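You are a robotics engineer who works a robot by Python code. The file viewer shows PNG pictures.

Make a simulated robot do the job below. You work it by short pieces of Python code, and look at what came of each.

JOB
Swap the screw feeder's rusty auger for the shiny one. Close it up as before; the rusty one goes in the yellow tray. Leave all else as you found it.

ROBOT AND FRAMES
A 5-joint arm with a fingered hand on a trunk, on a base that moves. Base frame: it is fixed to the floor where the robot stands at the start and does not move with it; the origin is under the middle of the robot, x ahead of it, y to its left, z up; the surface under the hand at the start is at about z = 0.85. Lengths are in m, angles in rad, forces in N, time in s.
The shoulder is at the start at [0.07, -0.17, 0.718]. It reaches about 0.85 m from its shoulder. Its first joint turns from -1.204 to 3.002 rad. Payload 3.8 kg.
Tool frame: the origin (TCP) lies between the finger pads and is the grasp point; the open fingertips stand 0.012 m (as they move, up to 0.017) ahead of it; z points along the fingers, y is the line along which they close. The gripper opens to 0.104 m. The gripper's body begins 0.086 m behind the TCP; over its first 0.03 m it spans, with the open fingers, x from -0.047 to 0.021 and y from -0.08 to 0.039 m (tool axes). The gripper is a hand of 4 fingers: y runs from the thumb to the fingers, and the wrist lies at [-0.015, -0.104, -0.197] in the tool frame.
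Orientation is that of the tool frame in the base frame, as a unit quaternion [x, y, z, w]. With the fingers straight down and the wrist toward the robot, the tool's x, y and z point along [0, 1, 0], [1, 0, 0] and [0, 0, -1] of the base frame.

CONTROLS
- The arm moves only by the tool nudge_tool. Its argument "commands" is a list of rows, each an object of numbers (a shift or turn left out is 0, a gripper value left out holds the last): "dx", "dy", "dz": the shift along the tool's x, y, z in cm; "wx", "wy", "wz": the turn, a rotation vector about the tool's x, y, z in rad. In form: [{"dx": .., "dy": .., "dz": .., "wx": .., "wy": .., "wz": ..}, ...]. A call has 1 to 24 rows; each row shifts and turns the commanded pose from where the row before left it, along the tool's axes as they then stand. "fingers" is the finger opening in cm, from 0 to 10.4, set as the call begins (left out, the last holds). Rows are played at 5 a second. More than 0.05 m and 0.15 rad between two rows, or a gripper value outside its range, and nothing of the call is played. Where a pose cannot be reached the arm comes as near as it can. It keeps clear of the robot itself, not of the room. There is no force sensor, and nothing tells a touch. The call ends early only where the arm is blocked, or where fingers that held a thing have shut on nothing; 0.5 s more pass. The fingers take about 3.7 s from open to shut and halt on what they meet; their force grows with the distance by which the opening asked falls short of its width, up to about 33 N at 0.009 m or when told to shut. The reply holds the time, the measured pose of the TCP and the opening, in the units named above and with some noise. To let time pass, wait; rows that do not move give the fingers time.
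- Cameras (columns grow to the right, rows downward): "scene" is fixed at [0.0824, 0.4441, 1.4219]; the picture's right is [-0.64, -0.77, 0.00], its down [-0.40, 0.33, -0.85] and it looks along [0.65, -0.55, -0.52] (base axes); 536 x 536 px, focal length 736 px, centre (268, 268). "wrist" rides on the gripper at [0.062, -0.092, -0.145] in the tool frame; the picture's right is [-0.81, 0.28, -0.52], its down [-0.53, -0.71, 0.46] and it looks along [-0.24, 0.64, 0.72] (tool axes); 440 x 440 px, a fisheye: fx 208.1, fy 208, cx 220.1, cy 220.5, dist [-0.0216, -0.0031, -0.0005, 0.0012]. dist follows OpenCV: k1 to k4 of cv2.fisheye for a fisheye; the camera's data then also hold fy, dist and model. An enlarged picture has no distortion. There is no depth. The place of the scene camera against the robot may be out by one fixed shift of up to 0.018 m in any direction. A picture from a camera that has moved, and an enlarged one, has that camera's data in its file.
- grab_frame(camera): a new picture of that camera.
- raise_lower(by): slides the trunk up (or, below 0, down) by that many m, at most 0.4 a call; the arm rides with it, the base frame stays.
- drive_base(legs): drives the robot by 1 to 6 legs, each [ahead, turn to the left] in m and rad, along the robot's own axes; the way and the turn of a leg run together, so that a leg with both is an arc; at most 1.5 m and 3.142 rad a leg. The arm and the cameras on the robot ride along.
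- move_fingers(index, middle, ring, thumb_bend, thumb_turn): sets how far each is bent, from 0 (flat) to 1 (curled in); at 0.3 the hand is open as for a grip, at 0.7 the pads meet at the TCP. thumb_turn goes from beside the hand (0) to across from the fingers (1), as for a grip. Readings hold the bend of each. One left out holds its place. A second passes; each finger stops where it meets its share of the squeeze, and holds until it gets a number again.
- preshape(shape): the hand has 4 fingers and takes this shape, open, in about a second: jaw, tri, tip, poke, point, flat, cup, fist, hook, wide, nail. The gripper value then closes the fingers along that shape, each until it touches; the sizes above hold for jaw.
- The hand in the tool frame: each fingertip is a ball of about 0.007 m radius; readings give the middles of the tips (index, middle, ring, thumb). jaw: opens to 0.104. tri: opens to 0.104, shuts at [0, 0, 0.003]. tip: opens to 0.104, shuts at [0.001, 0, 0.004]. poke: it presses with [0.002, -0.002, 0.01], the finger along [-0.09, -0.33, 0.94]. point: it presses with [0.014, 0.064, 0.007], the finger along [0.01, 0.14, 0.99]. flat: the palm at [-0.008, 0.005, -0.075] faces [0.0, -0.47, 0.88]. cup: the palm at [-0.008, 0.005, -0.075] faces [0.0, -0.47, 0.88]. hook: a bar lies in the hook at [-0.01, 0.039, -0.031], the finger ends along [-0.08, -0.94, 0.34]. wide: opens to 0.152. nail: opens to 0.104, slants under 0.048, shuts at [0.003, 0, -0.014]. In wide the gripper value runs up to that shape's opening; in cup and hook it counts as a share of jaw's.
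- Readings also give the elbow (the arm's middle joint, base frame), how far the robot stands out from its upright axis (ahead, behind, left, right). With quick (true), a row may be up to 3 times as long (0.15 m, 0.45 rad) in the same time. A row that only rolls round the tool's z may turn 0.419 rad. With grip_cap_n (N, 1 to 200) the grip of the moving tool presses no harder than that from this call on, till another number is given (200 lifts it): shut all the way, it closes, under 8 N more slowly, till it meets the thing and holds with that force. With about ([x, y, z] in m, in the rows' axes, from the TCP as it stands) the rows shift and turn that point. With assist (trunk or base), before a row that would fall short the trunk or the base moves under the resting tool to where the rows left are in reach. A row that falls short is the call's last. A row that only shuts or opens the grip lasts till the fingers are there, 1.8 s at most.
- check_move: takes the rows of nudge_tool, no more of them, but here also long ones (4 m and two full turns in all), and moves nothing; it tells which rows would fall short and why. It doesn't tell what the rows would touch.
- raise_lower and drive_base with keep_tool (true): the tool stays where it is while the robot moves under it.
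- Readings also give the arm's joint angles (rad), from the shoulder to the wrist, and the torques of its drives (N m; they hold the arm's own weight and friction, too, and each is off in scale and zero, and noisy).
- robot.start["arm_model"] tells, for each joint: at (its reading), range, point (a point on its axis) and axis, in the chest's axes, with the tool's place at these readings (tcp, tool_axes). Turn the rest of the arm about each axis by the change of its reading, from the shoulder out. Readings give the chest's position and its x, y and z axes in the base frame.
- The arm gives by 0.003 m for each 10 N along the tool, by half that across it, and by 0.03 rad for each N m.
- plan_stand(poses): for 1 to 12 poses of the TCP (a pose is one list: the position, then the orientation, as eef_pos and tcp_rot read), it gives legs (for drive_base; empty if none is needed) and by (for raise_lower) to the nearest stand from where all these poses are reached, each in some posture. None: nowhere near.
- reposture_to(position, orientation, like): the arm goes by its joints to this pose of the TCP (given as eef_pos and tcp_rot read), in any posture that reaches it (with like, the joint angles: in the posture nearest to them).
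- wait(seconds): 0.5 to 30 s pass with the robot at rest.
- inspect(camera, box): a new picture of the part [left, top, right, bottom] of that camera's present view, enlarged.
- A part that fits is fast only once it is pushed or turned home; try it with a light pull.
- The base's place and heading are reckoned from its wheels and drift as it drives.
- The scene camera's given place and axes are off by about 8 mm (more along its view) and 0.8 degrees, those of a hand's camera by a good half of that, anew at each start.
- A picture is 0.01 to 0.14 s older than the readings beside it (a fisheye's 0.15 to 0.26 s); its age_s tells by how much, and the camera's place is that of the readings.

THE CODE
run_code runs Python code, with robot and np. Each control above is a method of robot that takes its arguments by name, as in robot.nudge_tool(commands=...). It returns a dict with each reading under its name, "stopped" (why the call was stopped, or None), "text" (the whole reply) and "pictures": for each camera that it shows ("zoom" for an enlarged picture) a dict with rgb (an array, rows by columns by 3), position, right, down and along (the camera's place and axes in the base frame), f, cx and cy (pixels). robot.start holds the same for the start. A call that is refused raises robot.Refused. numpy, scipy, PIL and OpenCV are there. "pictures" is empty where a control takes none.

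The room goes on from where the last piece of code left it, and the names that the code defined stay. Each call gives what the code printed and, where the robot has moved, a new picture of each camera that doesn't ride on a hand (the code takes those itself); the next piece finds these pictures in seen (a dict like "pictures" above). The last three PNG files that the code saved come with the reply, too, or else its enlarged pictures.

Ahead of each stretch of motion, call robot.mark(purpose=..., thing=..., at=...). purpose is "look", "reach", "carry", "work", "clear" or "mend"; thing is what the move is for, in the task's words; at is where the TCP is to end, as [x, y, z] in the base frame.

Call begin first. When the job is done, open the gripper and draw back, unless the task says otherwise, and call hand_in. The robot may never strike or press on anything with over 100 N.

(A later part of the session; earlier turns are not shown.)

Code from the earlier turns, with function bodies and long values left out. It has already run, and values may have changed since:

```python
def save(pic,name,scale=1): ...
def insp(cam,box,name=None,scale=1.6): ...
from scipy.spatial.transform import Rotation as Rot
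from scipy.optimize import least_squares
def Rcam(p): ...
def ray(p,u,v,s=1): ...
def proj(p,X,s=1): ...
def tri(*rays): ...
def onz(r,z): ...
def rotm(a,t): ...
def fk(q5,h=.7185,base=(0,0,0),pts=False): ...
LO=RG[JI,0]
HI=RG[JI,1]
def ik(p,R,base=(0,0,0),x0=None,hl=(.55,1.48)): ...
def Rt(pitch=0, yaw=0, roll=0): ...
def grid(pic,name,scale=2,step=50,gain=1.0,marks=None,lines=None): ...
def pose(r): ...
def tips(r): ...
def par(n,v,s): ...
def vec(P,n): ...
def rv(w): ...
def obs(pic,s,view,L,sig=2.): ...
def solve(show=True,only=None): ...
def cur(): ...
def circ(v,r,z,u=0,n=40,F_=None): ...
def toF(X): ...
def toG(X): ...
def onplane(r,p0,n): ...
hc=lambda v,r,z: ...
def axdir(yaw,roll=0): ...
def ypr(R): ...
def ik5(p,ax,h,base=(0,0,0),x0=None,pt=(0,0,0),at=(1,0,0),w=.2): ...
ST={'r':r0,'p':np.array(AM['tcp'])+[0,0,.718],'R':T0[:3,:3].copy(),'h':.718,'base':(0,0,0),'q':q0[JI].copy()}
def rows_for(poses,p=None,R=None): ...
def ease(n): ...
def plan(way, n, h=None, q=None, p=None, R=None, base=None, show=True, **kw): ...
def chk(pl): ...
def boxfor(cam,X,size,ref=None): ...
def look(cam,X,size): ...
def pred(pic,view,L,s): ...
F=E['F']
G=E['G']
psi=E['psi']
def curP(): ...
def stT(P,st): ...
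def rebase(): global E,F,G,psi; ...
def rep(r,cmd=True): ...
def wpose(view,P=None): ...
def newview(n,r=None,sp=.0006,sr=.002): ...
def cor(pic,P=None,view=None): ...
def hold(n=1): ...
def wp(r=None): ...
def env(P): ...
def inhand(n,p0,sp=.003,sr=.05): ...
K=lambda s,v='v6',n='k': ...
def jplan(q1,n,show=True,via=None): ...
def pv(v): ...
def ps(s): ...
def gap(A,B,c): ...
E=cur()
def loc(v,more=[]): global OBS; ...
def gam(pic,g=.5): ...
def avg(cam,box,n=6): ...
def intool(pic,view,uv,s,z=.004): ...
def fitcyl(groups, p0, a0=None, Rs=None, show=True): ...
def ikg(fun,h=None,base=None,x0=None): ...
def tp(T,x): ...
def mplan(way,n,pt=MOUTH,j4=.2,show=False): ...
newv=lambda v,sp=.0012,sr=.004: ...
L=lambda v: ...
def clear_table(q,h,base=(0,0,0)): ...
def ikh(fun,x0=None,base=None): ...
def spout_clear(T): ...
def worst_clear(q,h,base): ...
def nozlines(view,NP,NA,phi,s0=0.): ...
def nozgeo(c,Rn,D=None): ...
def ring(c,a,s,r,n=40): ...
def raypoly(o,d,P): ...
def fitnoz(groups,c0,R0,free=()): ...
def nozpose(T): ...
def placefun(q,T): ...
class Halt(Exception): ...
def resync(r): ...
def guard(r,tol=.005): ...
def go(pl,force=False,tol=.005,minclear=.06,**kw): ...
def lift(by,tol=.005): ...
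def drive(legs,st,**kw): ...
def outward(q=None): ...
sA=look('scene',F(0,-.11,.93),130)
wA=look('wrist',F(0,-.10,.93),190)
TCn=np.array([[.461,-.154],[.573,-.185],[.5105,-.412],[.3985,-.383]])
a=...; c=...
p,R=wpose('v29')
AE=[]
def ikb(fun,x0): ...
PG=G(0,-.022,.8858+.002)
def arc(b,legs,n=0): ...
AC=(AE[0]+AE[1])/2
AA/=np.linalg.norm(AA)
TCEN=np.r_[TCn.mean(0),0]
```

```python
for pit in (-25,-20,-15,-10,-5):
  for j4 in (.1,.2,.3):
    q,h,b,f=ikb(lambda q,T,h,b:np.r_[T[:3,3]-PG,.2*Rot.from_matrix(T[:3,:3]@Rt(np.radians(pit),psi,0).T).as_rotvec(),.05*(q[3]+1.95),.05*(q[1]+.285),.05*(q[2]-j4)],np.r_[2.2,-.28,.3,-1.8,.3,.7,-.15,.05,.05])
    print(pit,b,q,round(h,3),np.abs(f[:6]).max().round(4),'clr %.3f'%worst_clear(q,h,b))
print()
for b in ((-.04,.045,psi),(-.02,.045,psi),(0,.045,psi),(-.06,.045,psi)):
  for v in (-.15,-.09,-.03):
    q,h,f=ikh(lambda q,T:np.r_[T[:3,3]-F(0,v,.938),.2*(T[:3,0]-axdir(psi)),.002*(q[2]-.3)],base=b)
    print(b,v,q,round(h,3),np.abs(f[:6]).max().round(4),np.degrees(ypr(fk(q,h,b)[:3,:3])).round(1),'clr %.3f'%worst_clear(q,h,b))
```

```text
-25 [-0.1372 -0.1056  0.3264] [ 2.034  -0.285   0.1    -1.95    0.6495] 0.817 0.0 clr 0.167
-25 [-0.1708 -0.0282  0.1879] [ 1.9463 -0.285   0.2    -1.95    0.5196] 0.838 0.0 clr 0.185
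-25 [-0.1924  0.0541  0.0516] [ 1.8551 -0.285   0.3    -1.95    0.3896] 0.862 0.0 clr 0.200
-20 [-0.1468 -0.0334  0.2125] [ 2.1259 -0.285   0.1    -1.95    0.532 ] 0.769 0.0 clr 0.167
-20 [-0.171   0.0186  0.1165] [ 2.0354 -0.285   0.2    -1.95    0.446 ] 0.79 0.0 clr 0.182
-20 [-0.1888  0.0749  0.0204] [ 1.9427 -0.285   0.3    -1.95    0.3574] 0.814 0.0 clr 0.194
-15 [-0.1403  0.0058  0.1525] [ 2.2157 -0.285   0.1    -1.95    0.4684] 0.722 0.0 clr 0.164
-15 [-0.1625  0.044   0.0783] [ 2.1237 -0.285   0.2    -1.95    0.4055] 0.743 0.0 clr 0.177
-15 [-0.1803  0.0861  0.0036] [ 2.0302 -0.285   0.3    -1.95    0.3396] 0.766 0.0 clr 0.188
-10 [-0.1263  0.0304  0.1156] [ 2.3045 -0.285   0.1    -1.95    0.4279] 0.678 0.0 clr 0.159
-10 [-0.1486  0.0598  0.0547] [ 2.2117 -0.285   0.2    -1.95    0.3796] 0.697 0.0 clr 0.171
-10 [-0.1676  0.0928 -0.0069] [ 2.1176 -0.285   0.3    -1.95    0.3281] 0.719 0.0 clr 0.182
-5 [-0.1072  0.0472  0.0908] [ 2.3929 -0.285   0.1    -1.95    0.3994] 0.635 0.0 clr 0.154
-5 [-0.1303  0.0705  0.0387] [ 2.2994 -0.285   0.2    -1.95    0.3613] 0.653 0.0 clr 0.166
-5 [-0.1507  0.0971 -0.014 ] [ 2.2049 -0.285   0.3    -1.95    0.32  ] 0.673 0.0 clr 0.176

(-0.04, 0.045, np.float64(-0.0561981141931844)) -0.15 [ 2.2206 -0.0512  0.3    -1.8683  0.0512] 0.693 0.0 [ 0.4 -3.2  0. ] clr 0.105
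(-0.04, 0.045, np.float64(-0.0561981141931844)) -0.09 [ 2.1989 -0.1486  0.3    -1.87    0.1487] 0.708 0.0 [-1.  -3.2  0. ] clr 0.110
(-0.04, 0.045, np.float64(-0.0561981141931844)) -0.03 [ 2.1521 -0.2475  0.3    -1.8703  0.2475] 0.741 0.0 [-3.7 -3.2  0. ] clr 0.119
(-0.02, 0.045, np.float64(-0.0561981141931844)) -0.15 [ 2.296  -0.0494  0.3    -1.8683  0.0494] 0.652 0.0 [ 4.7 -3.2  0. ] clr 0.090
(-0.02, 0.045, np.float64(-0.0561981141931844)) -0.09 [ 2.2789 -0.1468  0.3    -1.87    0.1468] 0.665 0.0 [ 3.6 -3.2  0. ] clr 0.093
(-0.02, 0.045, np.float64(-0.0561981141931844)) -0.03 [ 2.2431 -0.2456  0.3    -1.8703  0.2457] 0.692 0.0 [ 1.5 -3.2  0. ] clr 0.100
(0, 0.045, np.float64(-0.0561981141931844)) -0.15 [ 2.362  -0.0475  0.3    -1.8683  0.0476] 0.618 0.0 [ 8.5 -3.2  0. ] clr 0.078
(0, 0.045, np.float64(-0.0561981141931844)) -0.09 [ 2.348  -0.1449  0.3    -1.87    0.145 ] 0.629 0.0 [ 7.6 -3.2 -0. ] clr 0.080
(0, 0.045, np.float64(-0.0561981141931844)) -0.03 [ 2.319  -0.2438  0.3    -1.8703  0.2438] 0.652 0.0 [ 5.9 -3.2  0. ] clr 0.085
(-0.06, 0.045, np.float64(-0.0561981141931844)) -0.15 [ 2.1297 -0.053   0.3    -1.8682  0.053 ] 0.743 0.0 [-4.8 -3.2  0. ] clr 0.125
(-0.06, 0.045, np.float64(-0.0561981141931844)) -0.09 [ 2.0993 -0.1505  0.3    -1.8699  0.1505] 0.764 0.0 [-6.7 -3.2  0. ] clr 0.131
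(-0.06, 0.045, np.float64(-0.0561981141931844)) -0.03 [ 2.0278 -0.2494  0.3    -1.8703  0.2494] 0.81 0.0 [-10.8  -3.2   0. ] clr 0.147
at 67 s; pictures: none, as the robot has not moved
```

```python
PG=G(0,-.035,.8858+.004)
for pit in (-24,-21,-18):
  for j4 in (.2,.25,.3):
    q,h,b,f=ikb(lambda q,T,h,b:np.r_[T[:3,3]-PG,.2*Rot.from_matrix(T[:3,:3]@Rt(np.radians(pit),psi,0).T).as_rotvec(),.05*(q[3]+1.96),.05*(q[1]+.29),.05*(q[2]-j4)],np.r_[2.2,-.28,.3,-1.8,.3,.7,-.15,.05,.05])
    print(pit,b,q,round(h,3),np.abs(f[:6]).max().round(4),'clr %.3f'%worst_clear(q,h,b))
for legs in ([[-.135,-.2]],[[-.135,-.16]],[[-.05,-.2],[-.085,0]],[[-.05,-.17],[-.085,0]],[[-.06,-.26],[-.075,.08]]):
    b=arc(ST['base'],legs)
    for z in (.905,):
        q,f=ikg(lambda q,T:np.r_[tp(T,AC)-TCEN-[0,0,z],(T[:3,:3]@AA)[2],.02*(q[2]-.3)],base=b,x0=np.array([2.1,.15,.35,-1.8,0]))
        T=fk(q,ST['h'],b);print(legs,b,z,q,np.abs(f[:4]).max().round(4),np.degrees(ypr(T[:3,:3])).round(1),'clr %.3f'%worst_clear(q,ST['h']-(z-.866),b),fk(ST['q'],ST['h'],b)[:3,3])
```

```text
-24 [-0.1671 -0.0412  0.1858] [ 1.9728 -0.29    0.2    -1.96    0.5211] 0.826 0.0 clr 0.184
-24 [-0.1794 -0.0037  0.1217] [ 1.9277 -0.29    0.25   -1.96    0.4608] 0.838 0.0 clr 0.191
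-24 [-0.1889  0.035   0.0579] [ 1.8818 -0.29    0.3    -1.96    0.4001] 0.85 0.0 clr 0.198
-21 [-0.1675 -0.0117  0.1407] [ 2.0264 -0.29    0.2    -1.96    0.4745] 0.797 0.0 clr 0.181
-21 [-0.1781  0.0181  0.0887] [ 1.9807 -0.29    0.25   -1.96    0.4267] 0.809 0.0 clr 0.188
-21 [-0.1868  0.049   0.0368] [ 1.9344 -0.29    0.3    -1.96    0.3783] 0.821 0.0 clr 0.194
-18 [-0.1643  0.0084  0.1102] [ 2.0796 -0.29    0.2    -1.96    0.4426] 0.769 0.0 clr 0.179
-18 [-0.1742  0.0329  0.0664] [ 2.0335 -0.29    0.25   -1.96    0.4033] 0.78 0.0 clr 0.185
-18 [-0.1827  0.0585  0.0225] [ 1.9869 -0.29    0.3    -1.96    0.3634] 0.792 0.0 clr 0.191
[[-0.135, -0.2]] [-0.1829  0.0169 -0.2239] 0.905 [ 2.0425  0.0483  0.3    -1.5839  0.1062] 0.0 [  6.2 -19.7   5.4] clr 0.157 [ 0.3972 -0.2235  0.936 ]
[[-0.135, -0.16]] [-0.1833  0.0142 -0.1839] 0.905 [ 2.0487  0.0875  0.3    -1.609   0.0815] 0.0 [  5.1 -18.5   5.4] clr 0.156 [ 0.406  -0.2028  0.936 ]
[[-0.05, -0.2], [-0.085, 0]] [-0.1816  0.0253 -0.2239] 0.905 [ 2.0421  0.0608  0.3    -1.5806  0.0977] 0.0 [  6.3 -20.    5.4] clr 0.157 [ 0.3986 -0.2151  0.936 ]
[[-0.05, -0.17], [-0.085, 0]] [-0.1823  0.0221 -0.1939] 0.905 [ 2.0468  0.0884  0.3    -1.5993  0.0804] 0.0 [  5.5 -19.    5.4] clr 0.156 [ 0.4049 -0.2008  0.936 ]
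[[-0.06, -0.26], [-0.075, 0.08]] [-0.1811  0.0275 -0.2039] 0.905 [ 2.0453  0.0858  0.3    -1.5923  0.0817] 0.0 [  5.8 -19.5   5.4] clr 0.157 [ 0.4038 -0.2012  0.936 ]
at 67 s; pictures: none, as the robot has not moved
```

```python
robot.mark(purpose='carry',thing='rusty auger',at=[.471,-.319,.871])
r=drive([[-.132,-.17]],'b4')
q,f=ikg(lambda q,T:np.r_[tp(T,AC)-TCEN-[0,0,.900],(T[:3,:3]@AA)[2],.02*(q[2]-.3)],x0=np.array([2.1,.15,.35,-1.8,0]))
pl=jplan(q,9)
print([round(min(tp(fk(q_,ST['h'],ST['base']),e)[2] for e in AE),3) for q_ in pl['qs']])
r=go(pl);print(r['fingertips'])
newview('v30');newv('v30')
w30=robot.grab_frame(camera='wrist')['pictures']['wrist'];grid(cor(w30),'b.png',2.4,marks=[tp(fk(ST['q'],ST['h'],ST['base']),e) for e in AE]+[np.r_[t,.878] for t in TCn])
```

```text
t 68.8 stop None | tcp [ 0.4121 -0.2087  0.9363] F [-0.1508 -0.2552  0.9363] pyr [ -7.17 -12.91   0.58] | err mm [2.6 0.3 0.3] deg [ 0.31 -0.22 -0.35]
   q [ 2.201 -0.08   0.188 -1.871  0.113] chest [-0.1762, 0.0139, 0.7346] h 0.735 gap 0.0105 tq [16.71  1.05  0.8   6.49 -0.06  0.42  0.01]
   odo [-0.1762  0.0139 -0.1916] [-0.1784, 0.0121, -0.193]
  [ 0.4148 -0.2163  0.934 ] [ -6.5 -13.    0.7] [ 2.2003 -0.0689  0.1746 -1.8432  0.1046] tab 0.234
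  [ 0.422  -0.2267  0.9311] [ -5.4 -13.6   1.3] [ 2.1834 -0.0527  0.1883 -1.8204  0.103 ] tab 0.229
  [ 0.4302 -0.2395  0.9274] [ -4.1 -14.3   2.1] [ 2.163  -0.0332  0.2048 -1.793   0.1012] tab 0.222
  [ 0.4389 -0.2539  0.9233] [ -2.7 -15.1   2.8] [ 2.1406 -0.0117  0.223  -1.7629  0.0992] tab 0.214
  [ 0.4474 -0.2691  0.9189] [ -1.2 -16.    3.6] [ 2.1174  0.0104  0.2417 -1.7318  0.0972] tab 0.207
  [ 0.455  -0.2843  0.9145] [  0.2 -16.9   4.2] [ 2.095   0.0318  0.2599 -1.7016  0.0952] tab 0.199
  [ 0.4615 -0.2983  0.9104] [  1.5 -17.8   4.8] [ 2.0746  0.0513  0.2764 -1.6742  0.0933] tab 0.193
  [ 0.4665 -0.3101  0.9069] [  2.6 -18.5   5.2] [ 2.0577  0.0675  0.2902 -1.6514  0.0918] tab 0.187
  [ 0.4699 -0.3187  0.9044] [  3.4 -19.    5.4] [ 2.0455  0.0791  0.3    -1.6351  0.0908] tab 0.184
[np.float64(0.919), np.float64(0.917), np.float64(0.915), np.float64(0.913), np.float64(0.91), np.float64(0.907), np.float64(0.904), np.float64(0.902), np.float64(0.9)]
t 71.8 stop None | tcp [ 0.4702 -0.3169  0.9035] F [-0.0868 -0.36    0.9035] pyr [  3.17 -19.11   5.63] | err mm [ 0.3  1.8 -0.9] deg [ 0.25  0.13 -0.09]
   q [ 2.061  0.079  0.265 -1.618  0.094] chest [-0.1762, 0.0139, 0.7346] h 0.735 gap 0.0105 tq [19.6  -1.63  1.16  6.29 -0.08  0.87  0.04]
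   elbow clear 0.186
[[0.0066, 0.0129, 0.0047], [-0.0091, 0.0136, 0.002], [-0.0253, -0.0043, -0.0663], [-0.0012, -0.0161, 0.0032]]
at 72 s; pictures: scene, b.png
```

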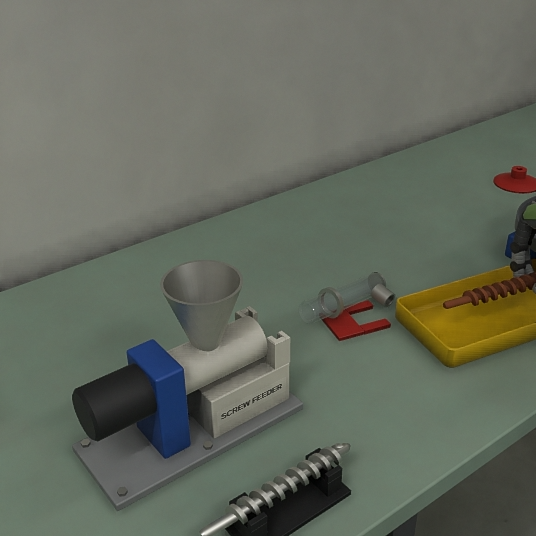

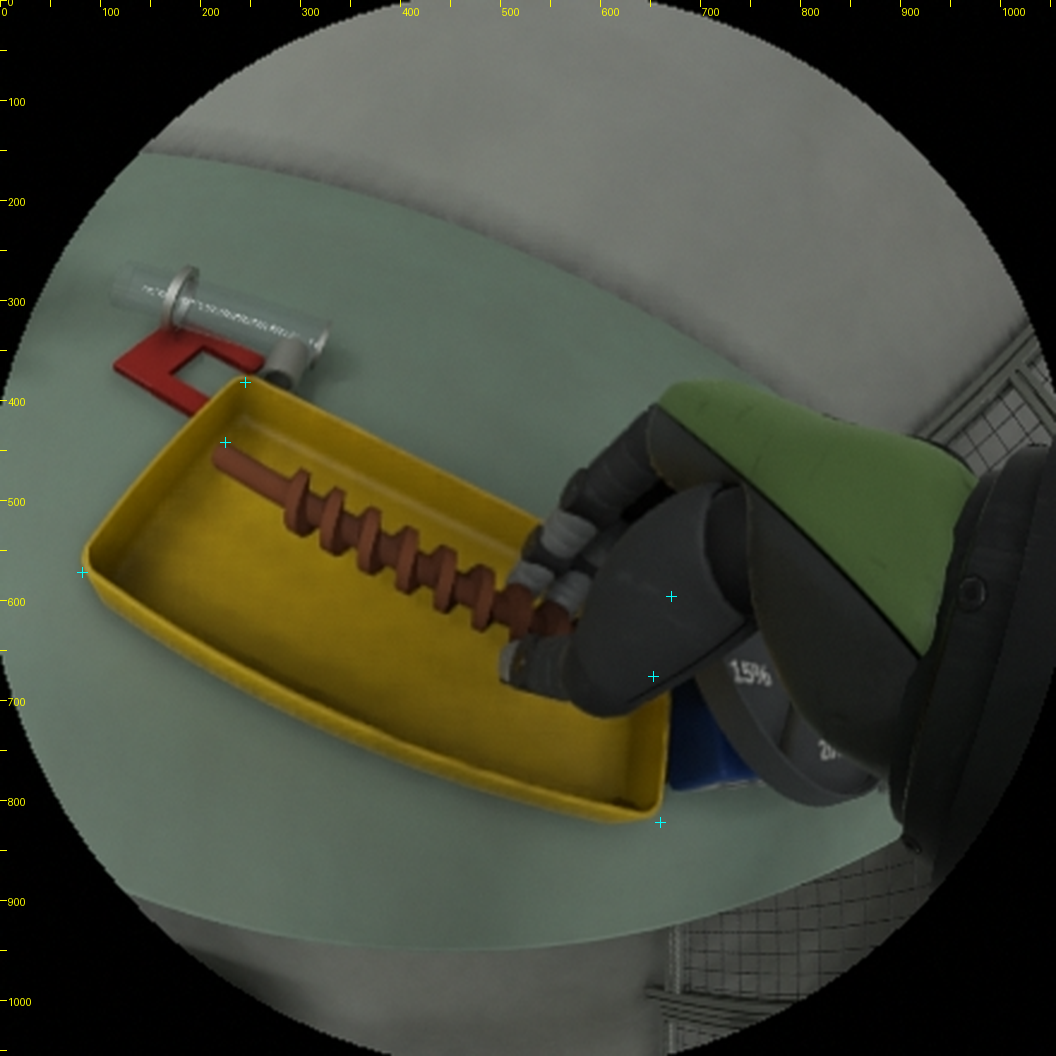

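```python
p,R=wpose('v30')
s30=look('scene',p+R@np.array([.08,0,.01]),110);w30a=look('wrist',p+R@np.array([.06,0,.01]),190)
grid(s30,'a.png',2);grid(w30a,'b.png',2.4)
s30n=avg('scene',boxfor('scene',np.array([.615,-.145,.865]),115));w30n=avg('wrist',boxfor('wrist',np.array([.615,-.145,.865]),120))
s30g=avg('scene',boxfor('scene',G(0,-.035,.886),95));s30h=avg('scene',boxfor('scene',G(0,.045,.886),95))
grid(s30g,'c.png',2,gain=1.3)
```

```text
at 72 s; pictures: a.png, b.png, c.png
```

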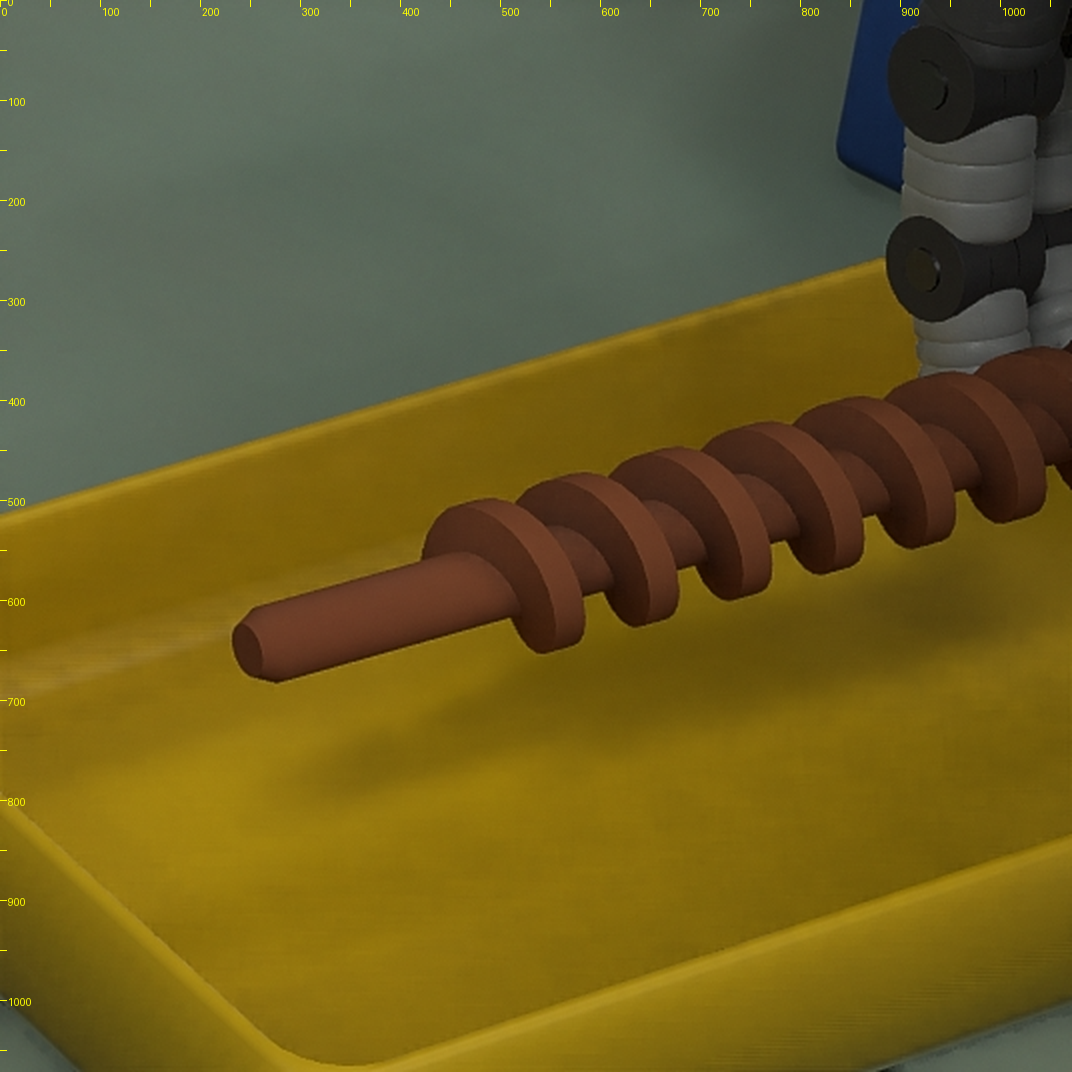

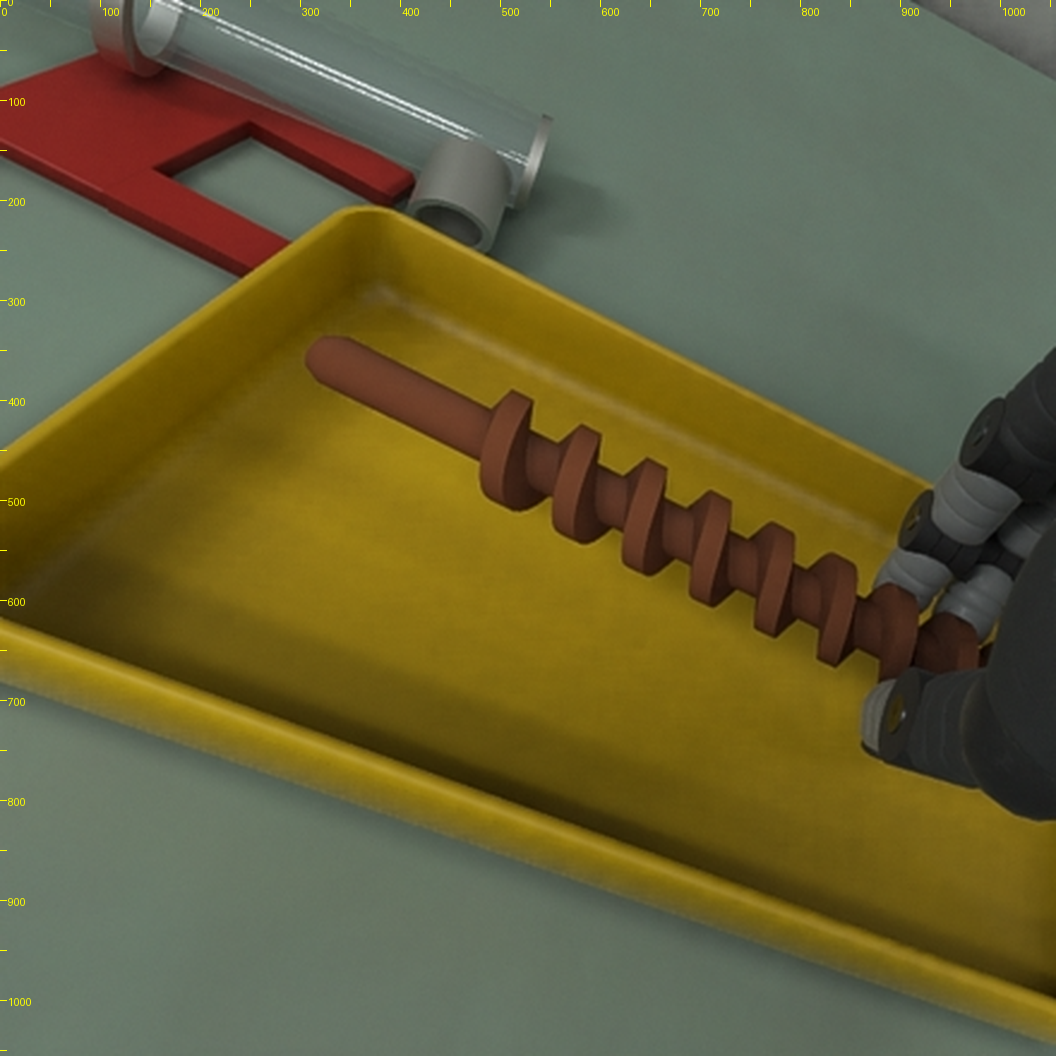

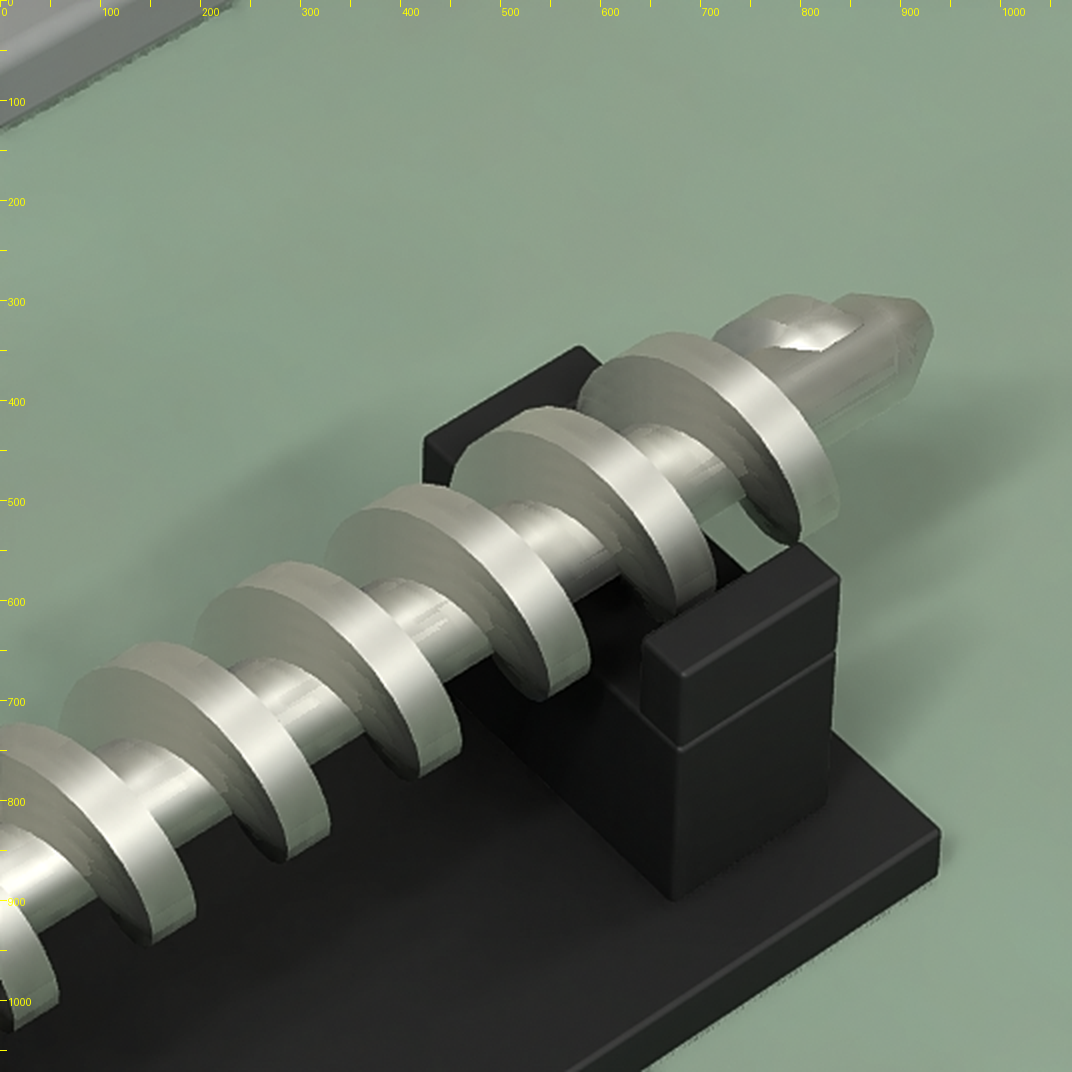

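```python
c,a=fitcyl([(s30,'v30',2,'s',[(280,600),(410,563),(300,676),(490,622)]),(s30,'v30',2,'f',[(478,500),(572,474),(664,448),(756,423),(846,398),(935,373),(558,652),(652,625),(746,598),(838,572),(928,546),(1018,521)]),
 (w30a,'v30',2.4,'s',[(370,349),(480,406),(345,392),(465,452)])],p+R@np.array([0,.002,.004]),a0=axdir(-.32,-.02),Rs=dict(s=.005,f=.011))
print(c,R.T@(c-p),R.T@a)
for pic,sc,uv in((w30a,2.4,(310,350)),(s30,2,(248,648))):
    o,d=ray(cor(pic,view='v30'),*uv,sc);t=np.linalg.lstsq(np.c_[a,-d],o-c,rcond=None)[0];X=c+a*t[0];print(X,R.T@(X-p))
print(tri(ray(cor(w30a),310,350,2.4),ray(cor(s30),248,648,2)))
```

```text
centre F [-0.086  -0.3598  0.8989] yaw,roll deg [-19.45  -1.83] R [0.0048 0.0107] res mm [ 0.2  0.3  0.1 -0.  -0.1 -0.1 -0.  -0.  -0.   0.1  0.1  0.1  0.   0.  -0.1 -0.  -0.1 -0.2 -0.1 -0.1 -0.1 -0.2]
[ 0.471  -0.3168  0.8989] [-0.0001  0.0004  0.0046] [ 0.9915 -0.0012  0.13  ]
[ 0.5147 -0.1929  0.8947] [0.1303 0.0003 0.0217]
[ 0.5118 -0.2011  0.895 ] [0.1217 0.0003 0.0206]
(array([ 0.5084, -0.1949,  0.9006]), [0.0006, 0.0006])
at 72 s; pictures: none, as the robot has not moved
```

```python
r=lift(-.032);print(r['fingertips'])
newview('v31');newv('v31');p,R=wpose('v31')
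s31=look('scene',p+R@np.array([.08,0,.01]),110);w31a=look('wrist',p+R@np.array([.06,0,.01]),190)
grid(s31,'a.png',2);grid(w31a,'b.png',2.4)
```

```text
t 72.8 stop None | tcp [ 0.4691 -0.3182  0.8721] F [-0.0878 -0.3613  0.8721] pyr [  3.39 -19.09   5.75] | err mm [-0.8  0.5 -0.3] deg [ 0.28 -0.12 -0.1 ]
   q [ 2.033  0.079  0.328 -1.651  0.096] chest [-0.1759, 0.0146, 0.7032] h 0.703 gap 0.0105 tq [17.9  -0.52  1.11  7.05 -0.05  0.64  0.1 ]
[[0.0066, 0.0129, 0.0047], [-0.0091, 0.0136, 0.002], [-0.0253, -0.0043, -0.0663], [-0.0012, -0.0161, 0.0032]]
at 73 s; pictures: scene, a.png, b.png
```

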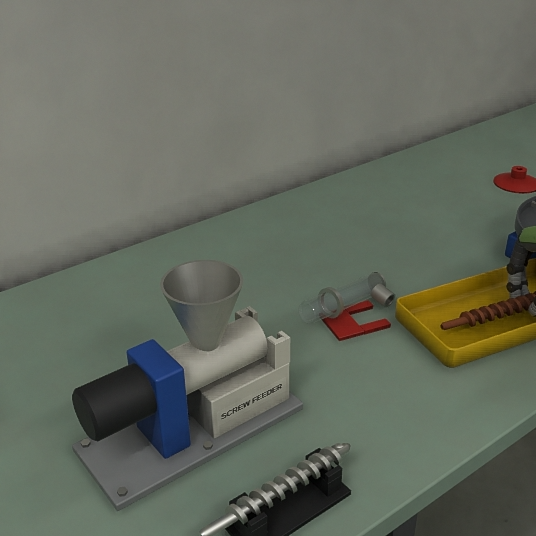

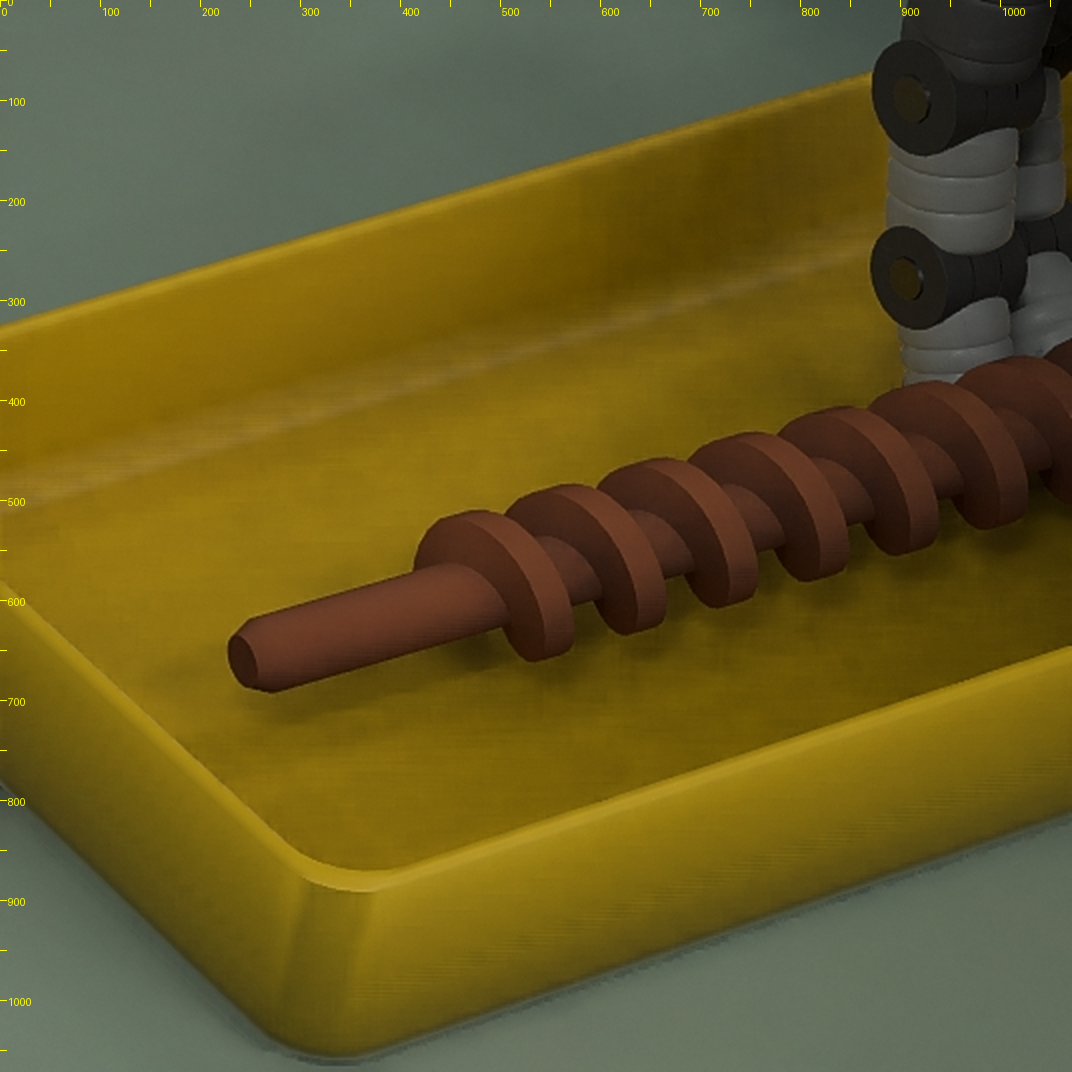

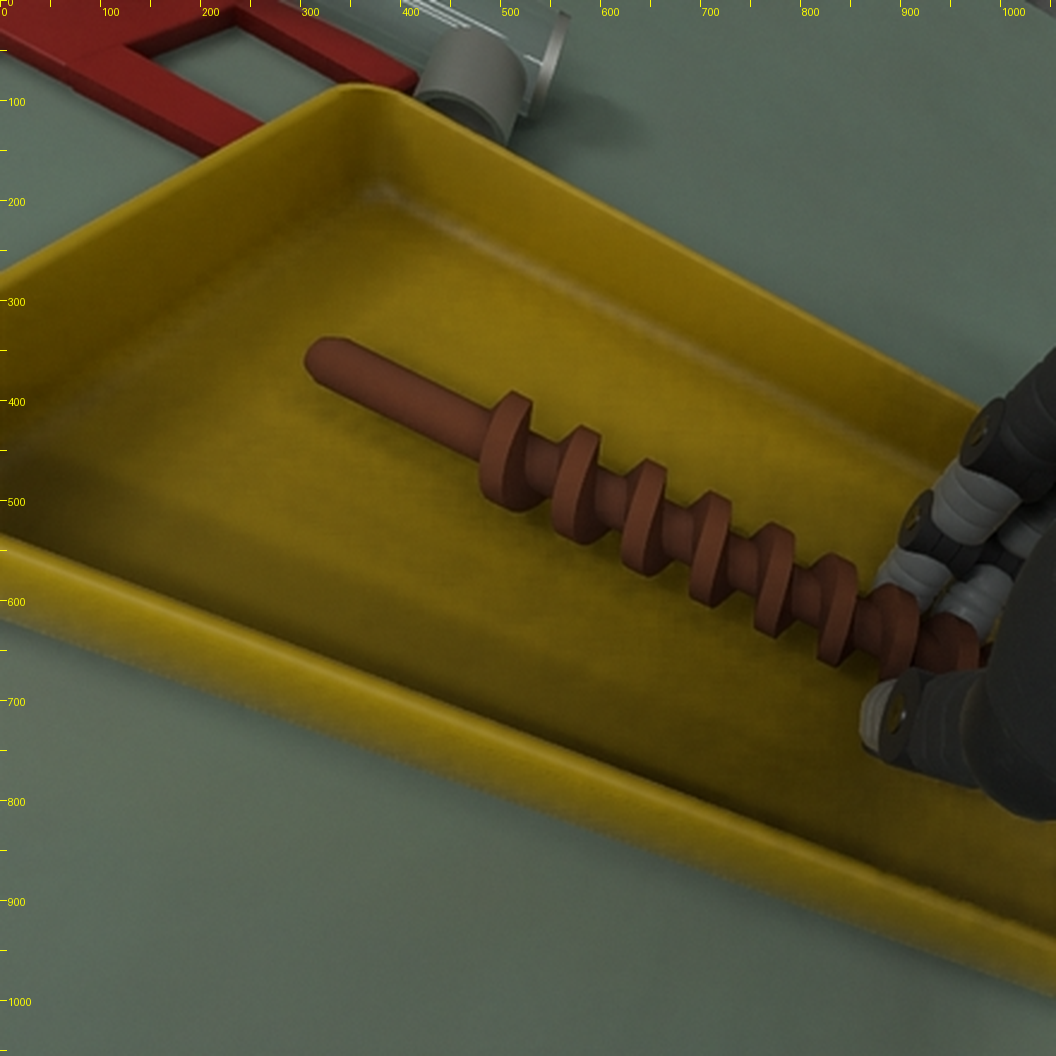

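```python
r=lift(-.003)
robot.mark(purpose='clear',thing='rusty auger',at=[.47,-.318,1.015])
r=go(hold(2),fingers=3.8);print(r['fingertips'],r['bend'])
newview('v32');newv('v32');p,R=wpose('v32')
w32a=look('wrist',p+R@np.array([.06,0,.01]),190);grid(w32a,'b.png',2.4)
```

```text
t 73.5 stop None | tcp [ 0.4689 -0.3183  0.8689] F [-0.088  -0.3614  0.8689] pyr [  3.42 -19.1    5.59] | err mm [-1.   0.4 -0.5] deg [ 0.12 -0.09 -0.11]
   q [ 2.026  0.079  0.34  -1.658  0.094] chest [-0.1758, 0.0149, 0.7009] h 0.7 gap 0.0105 tq [18.27 -1.    0.84  6.91 -0.07  0.63  0.05]
t 75.5 stop None | tcp [ 0.4699 -0.3181  0.8681] F [-0.087  -0.3612  0.8681] pyr [  3.41 -19.26   5.59] | err mm [-0.   0.6 -1.3] deg [ 0.13 -0.09 -0.27]
   q [ 2.025  0.079  0.342 -1.656  0.098] chest [-0.1758, 0.0149, 0.7009] h 0.7 gap 0.0382 tq [17.94 -0.82  1.04  6.01 -0.06  0.56  0.04]
   elbow clear 0.153
[[0.0083, 0.0262, 0.0043], [-0.0093, 0.0258, 0.0042], [-0.0247, -0.0061, -0.057], [-0.0003, -0.028, 0.003]] [0.55, 0.56, 0.95, 0.55, 1.0]
at 75 s; pictures: scene, b.png
```

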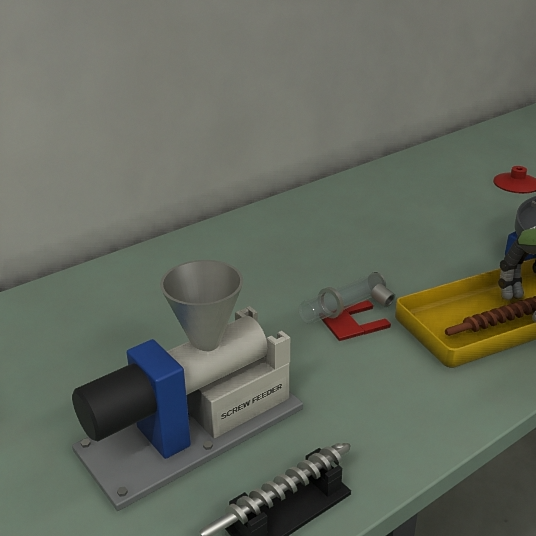

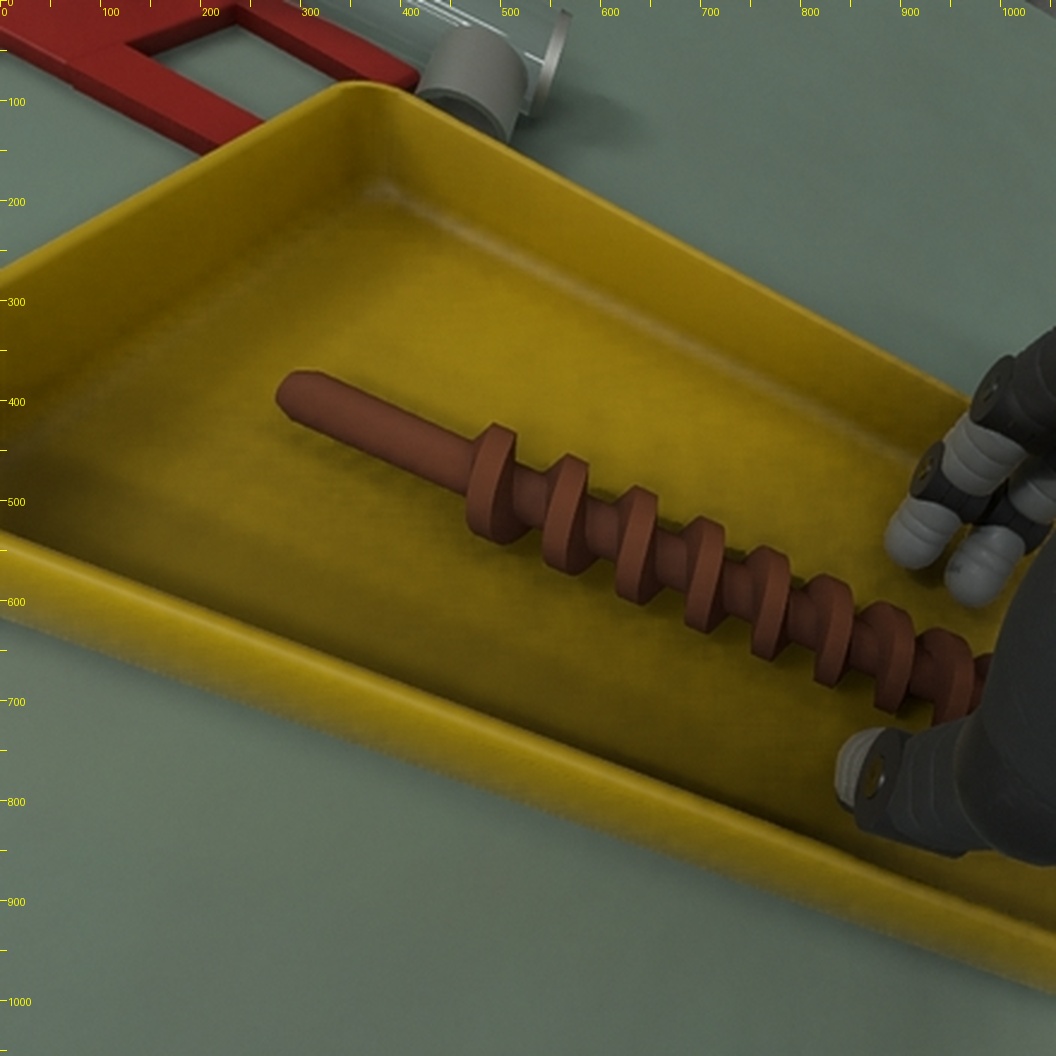

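```python
def cylhit(o,d,c,a,r):
    w=o-c;w=w-a*(w@a);e=d-a*(d@a);A_=e@e;B_=2*w@e;C_=w@w-r*r;D_=B_*B_-4*A_*C_
    t=(-B_-np.sqrt(max(D_,0)))/(2*A_);return o+t*d
cg=G(0,0,.8858);ag=G(0,1,0)-G(0,0,0)
def vth(pic,uv,r=.0108):
    X=toG(cylhit(*ray(cor(pic),*uv,2),cg,ag,r));return X[1],np.degrees(np.arctan2(X[0],X[2]-.8858))
for uv in [(750,420),(790,490),(690,358),(625,500),(668,565),(565,435),(500,580),(545,645),(370,657),(415,725),(240,740),(280,805),(100,820),(145,890),(790,405),(665,482),(540,558),(410,635),(278,715),(142,797)]:
    v,t=vth(s30g,uv);print(uv,round(v*1e3,1),round(t))
grid(s30h,'a.png',2,gain=1.3);grid(s30n,'b.png',2,gain=1.3);grid(w30n,'c.png',2.4,gain=1.3)
```

```text
(750, 420) -52.6 -36
(790, 490) -53.8 -74
(690, 358) -51.9 4
(625, 500) -38.4 -37
(668, 565) -40.1 -74
(565, 435) -37.8 3
(500, 580) -24.6 -38
(545, 645) -26.5 -75
(370, 657) -10.8 -37
(415, 725) -12.5 -75
(240, 740) 3.0 -39
(280, 805) 1.7 -73
(100, 820) 17.2 -37
(145, 890) 15.7 -74
(790, 405) -56.7 -39
(665, 482) -42.6 -40
(540, 558) -28.8 -39
(410, 635) -14.9 -38
(278, 715) -1.0 -38
(142, 797) 13.0 -38
at 75 s; pictures: a.png, b.png, c.png
```

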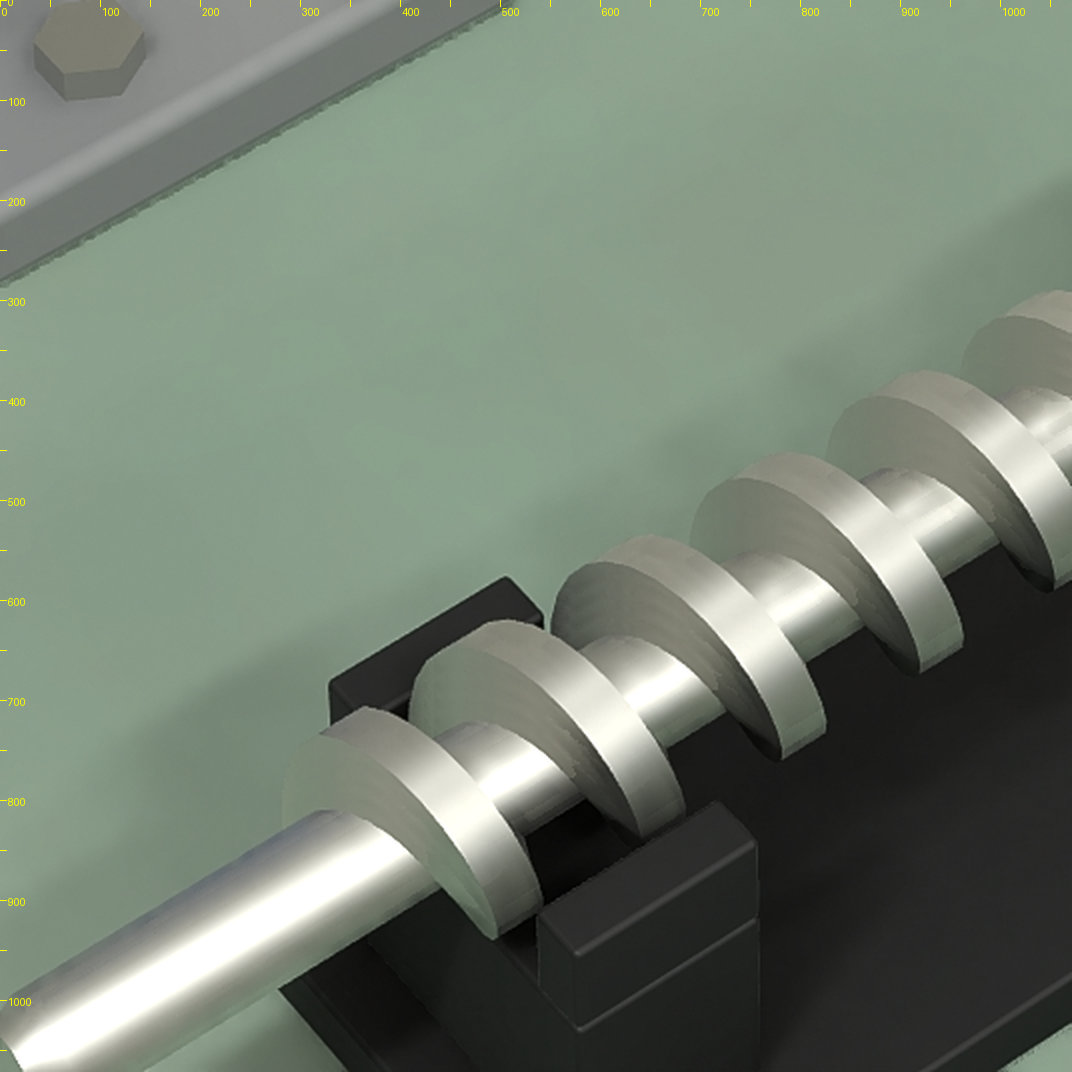

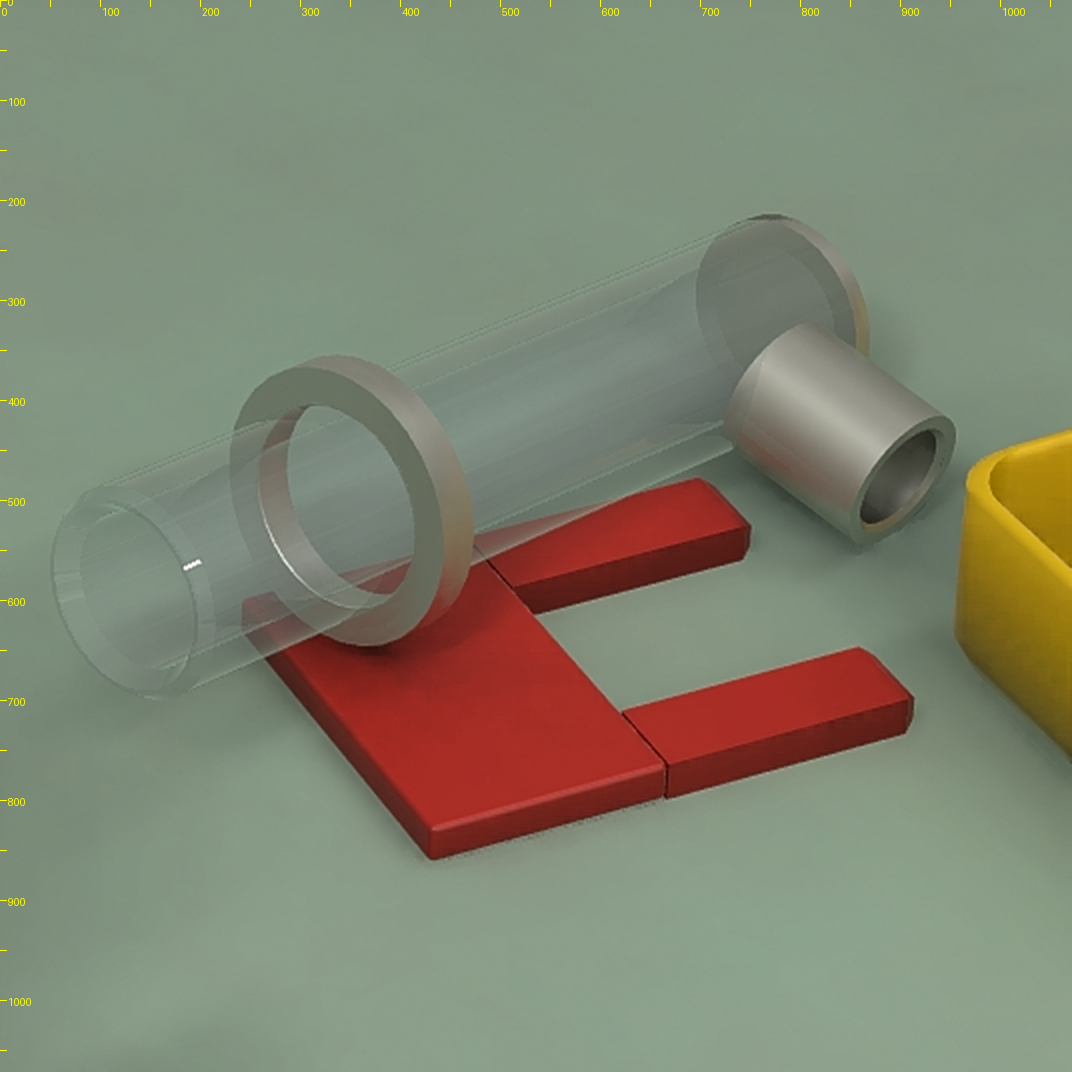

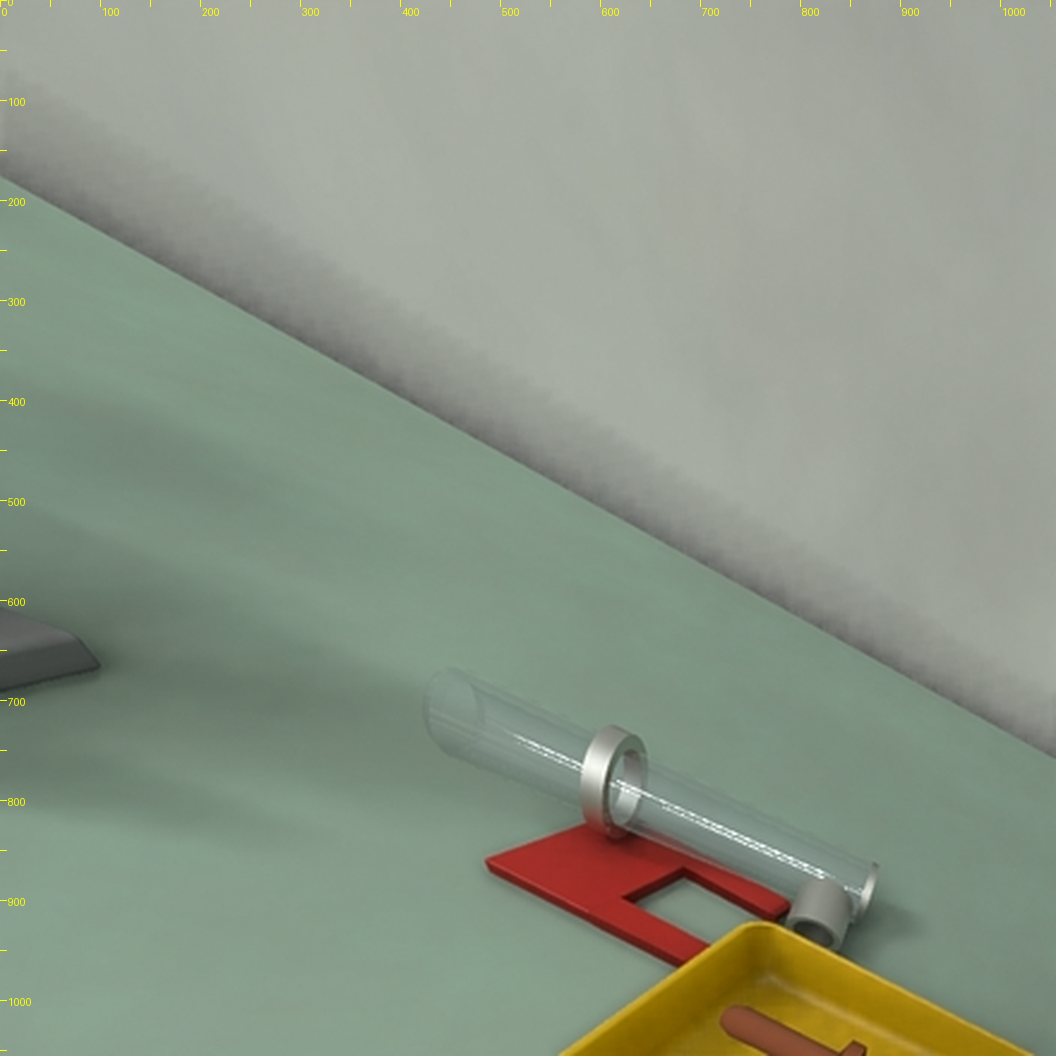

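```python
AP=np.array([0,0,.0048]);GA=lambda dz=0:G(0,-.0347,.8858+dz)
for bt in (.06,.075,.09,.105,.12):
    b=(ST['base'][0],ST['base'][1],bt)
    q,h,f=ikh(lambda q,T:np.r_[tp(T,AP)-GA(),.2*(T[:3,0]-axdir(E['gpsi'])),.002*(q[2]-.28)],x0=np.r_[1.95,-.28,.27,-1.95,.43,.83],base=b)
    print(np.round(b,4),q,round(h,3),np.abs(f[:6]).max().round(4),np.degrees(ypr(fk(q,h,b)[:3,:3])).round(1),'clr %.3f'%worst_clear(q,h,b))
```

```text
[-0.1781  0.0127  0.06  ] [ 1.9568 -0.305   0.3586 -1.9722  0.4228] 0.794 0.0107 [-17.3  -3.2   1.6] clr 0.184
[-0.1781  0.0127  0.075 ] [ 1.871  -0.305   0.348  -1.9971  0.4341] 0.845 0.0032 [-24.   -3.3   0.4] clr 0.190
[-0.1781  0.0127  0.09  ] [ 1.9277 -0.2966  0.28   -1.9709  0.436 ] 0.831 0.0 [-23.   -3.2  -0. ] clr 0.191
[-0.1781  0.0127  0.105 ] [ 1.9259 -0.2807  0.28   -1.9829  0.4349] 0.831 0.0 [-23.8  -3.2   0. ] clr 0.189
[-0.1781  0.0127  0.12  ] [ 1.9242 -0.2647  0.28   -1.9949  0.4337] 0.831 0.0 [-24.5  -3.2   0. ] clr 0.188
at 75 s; pictures: none, as the robot has not moved
```

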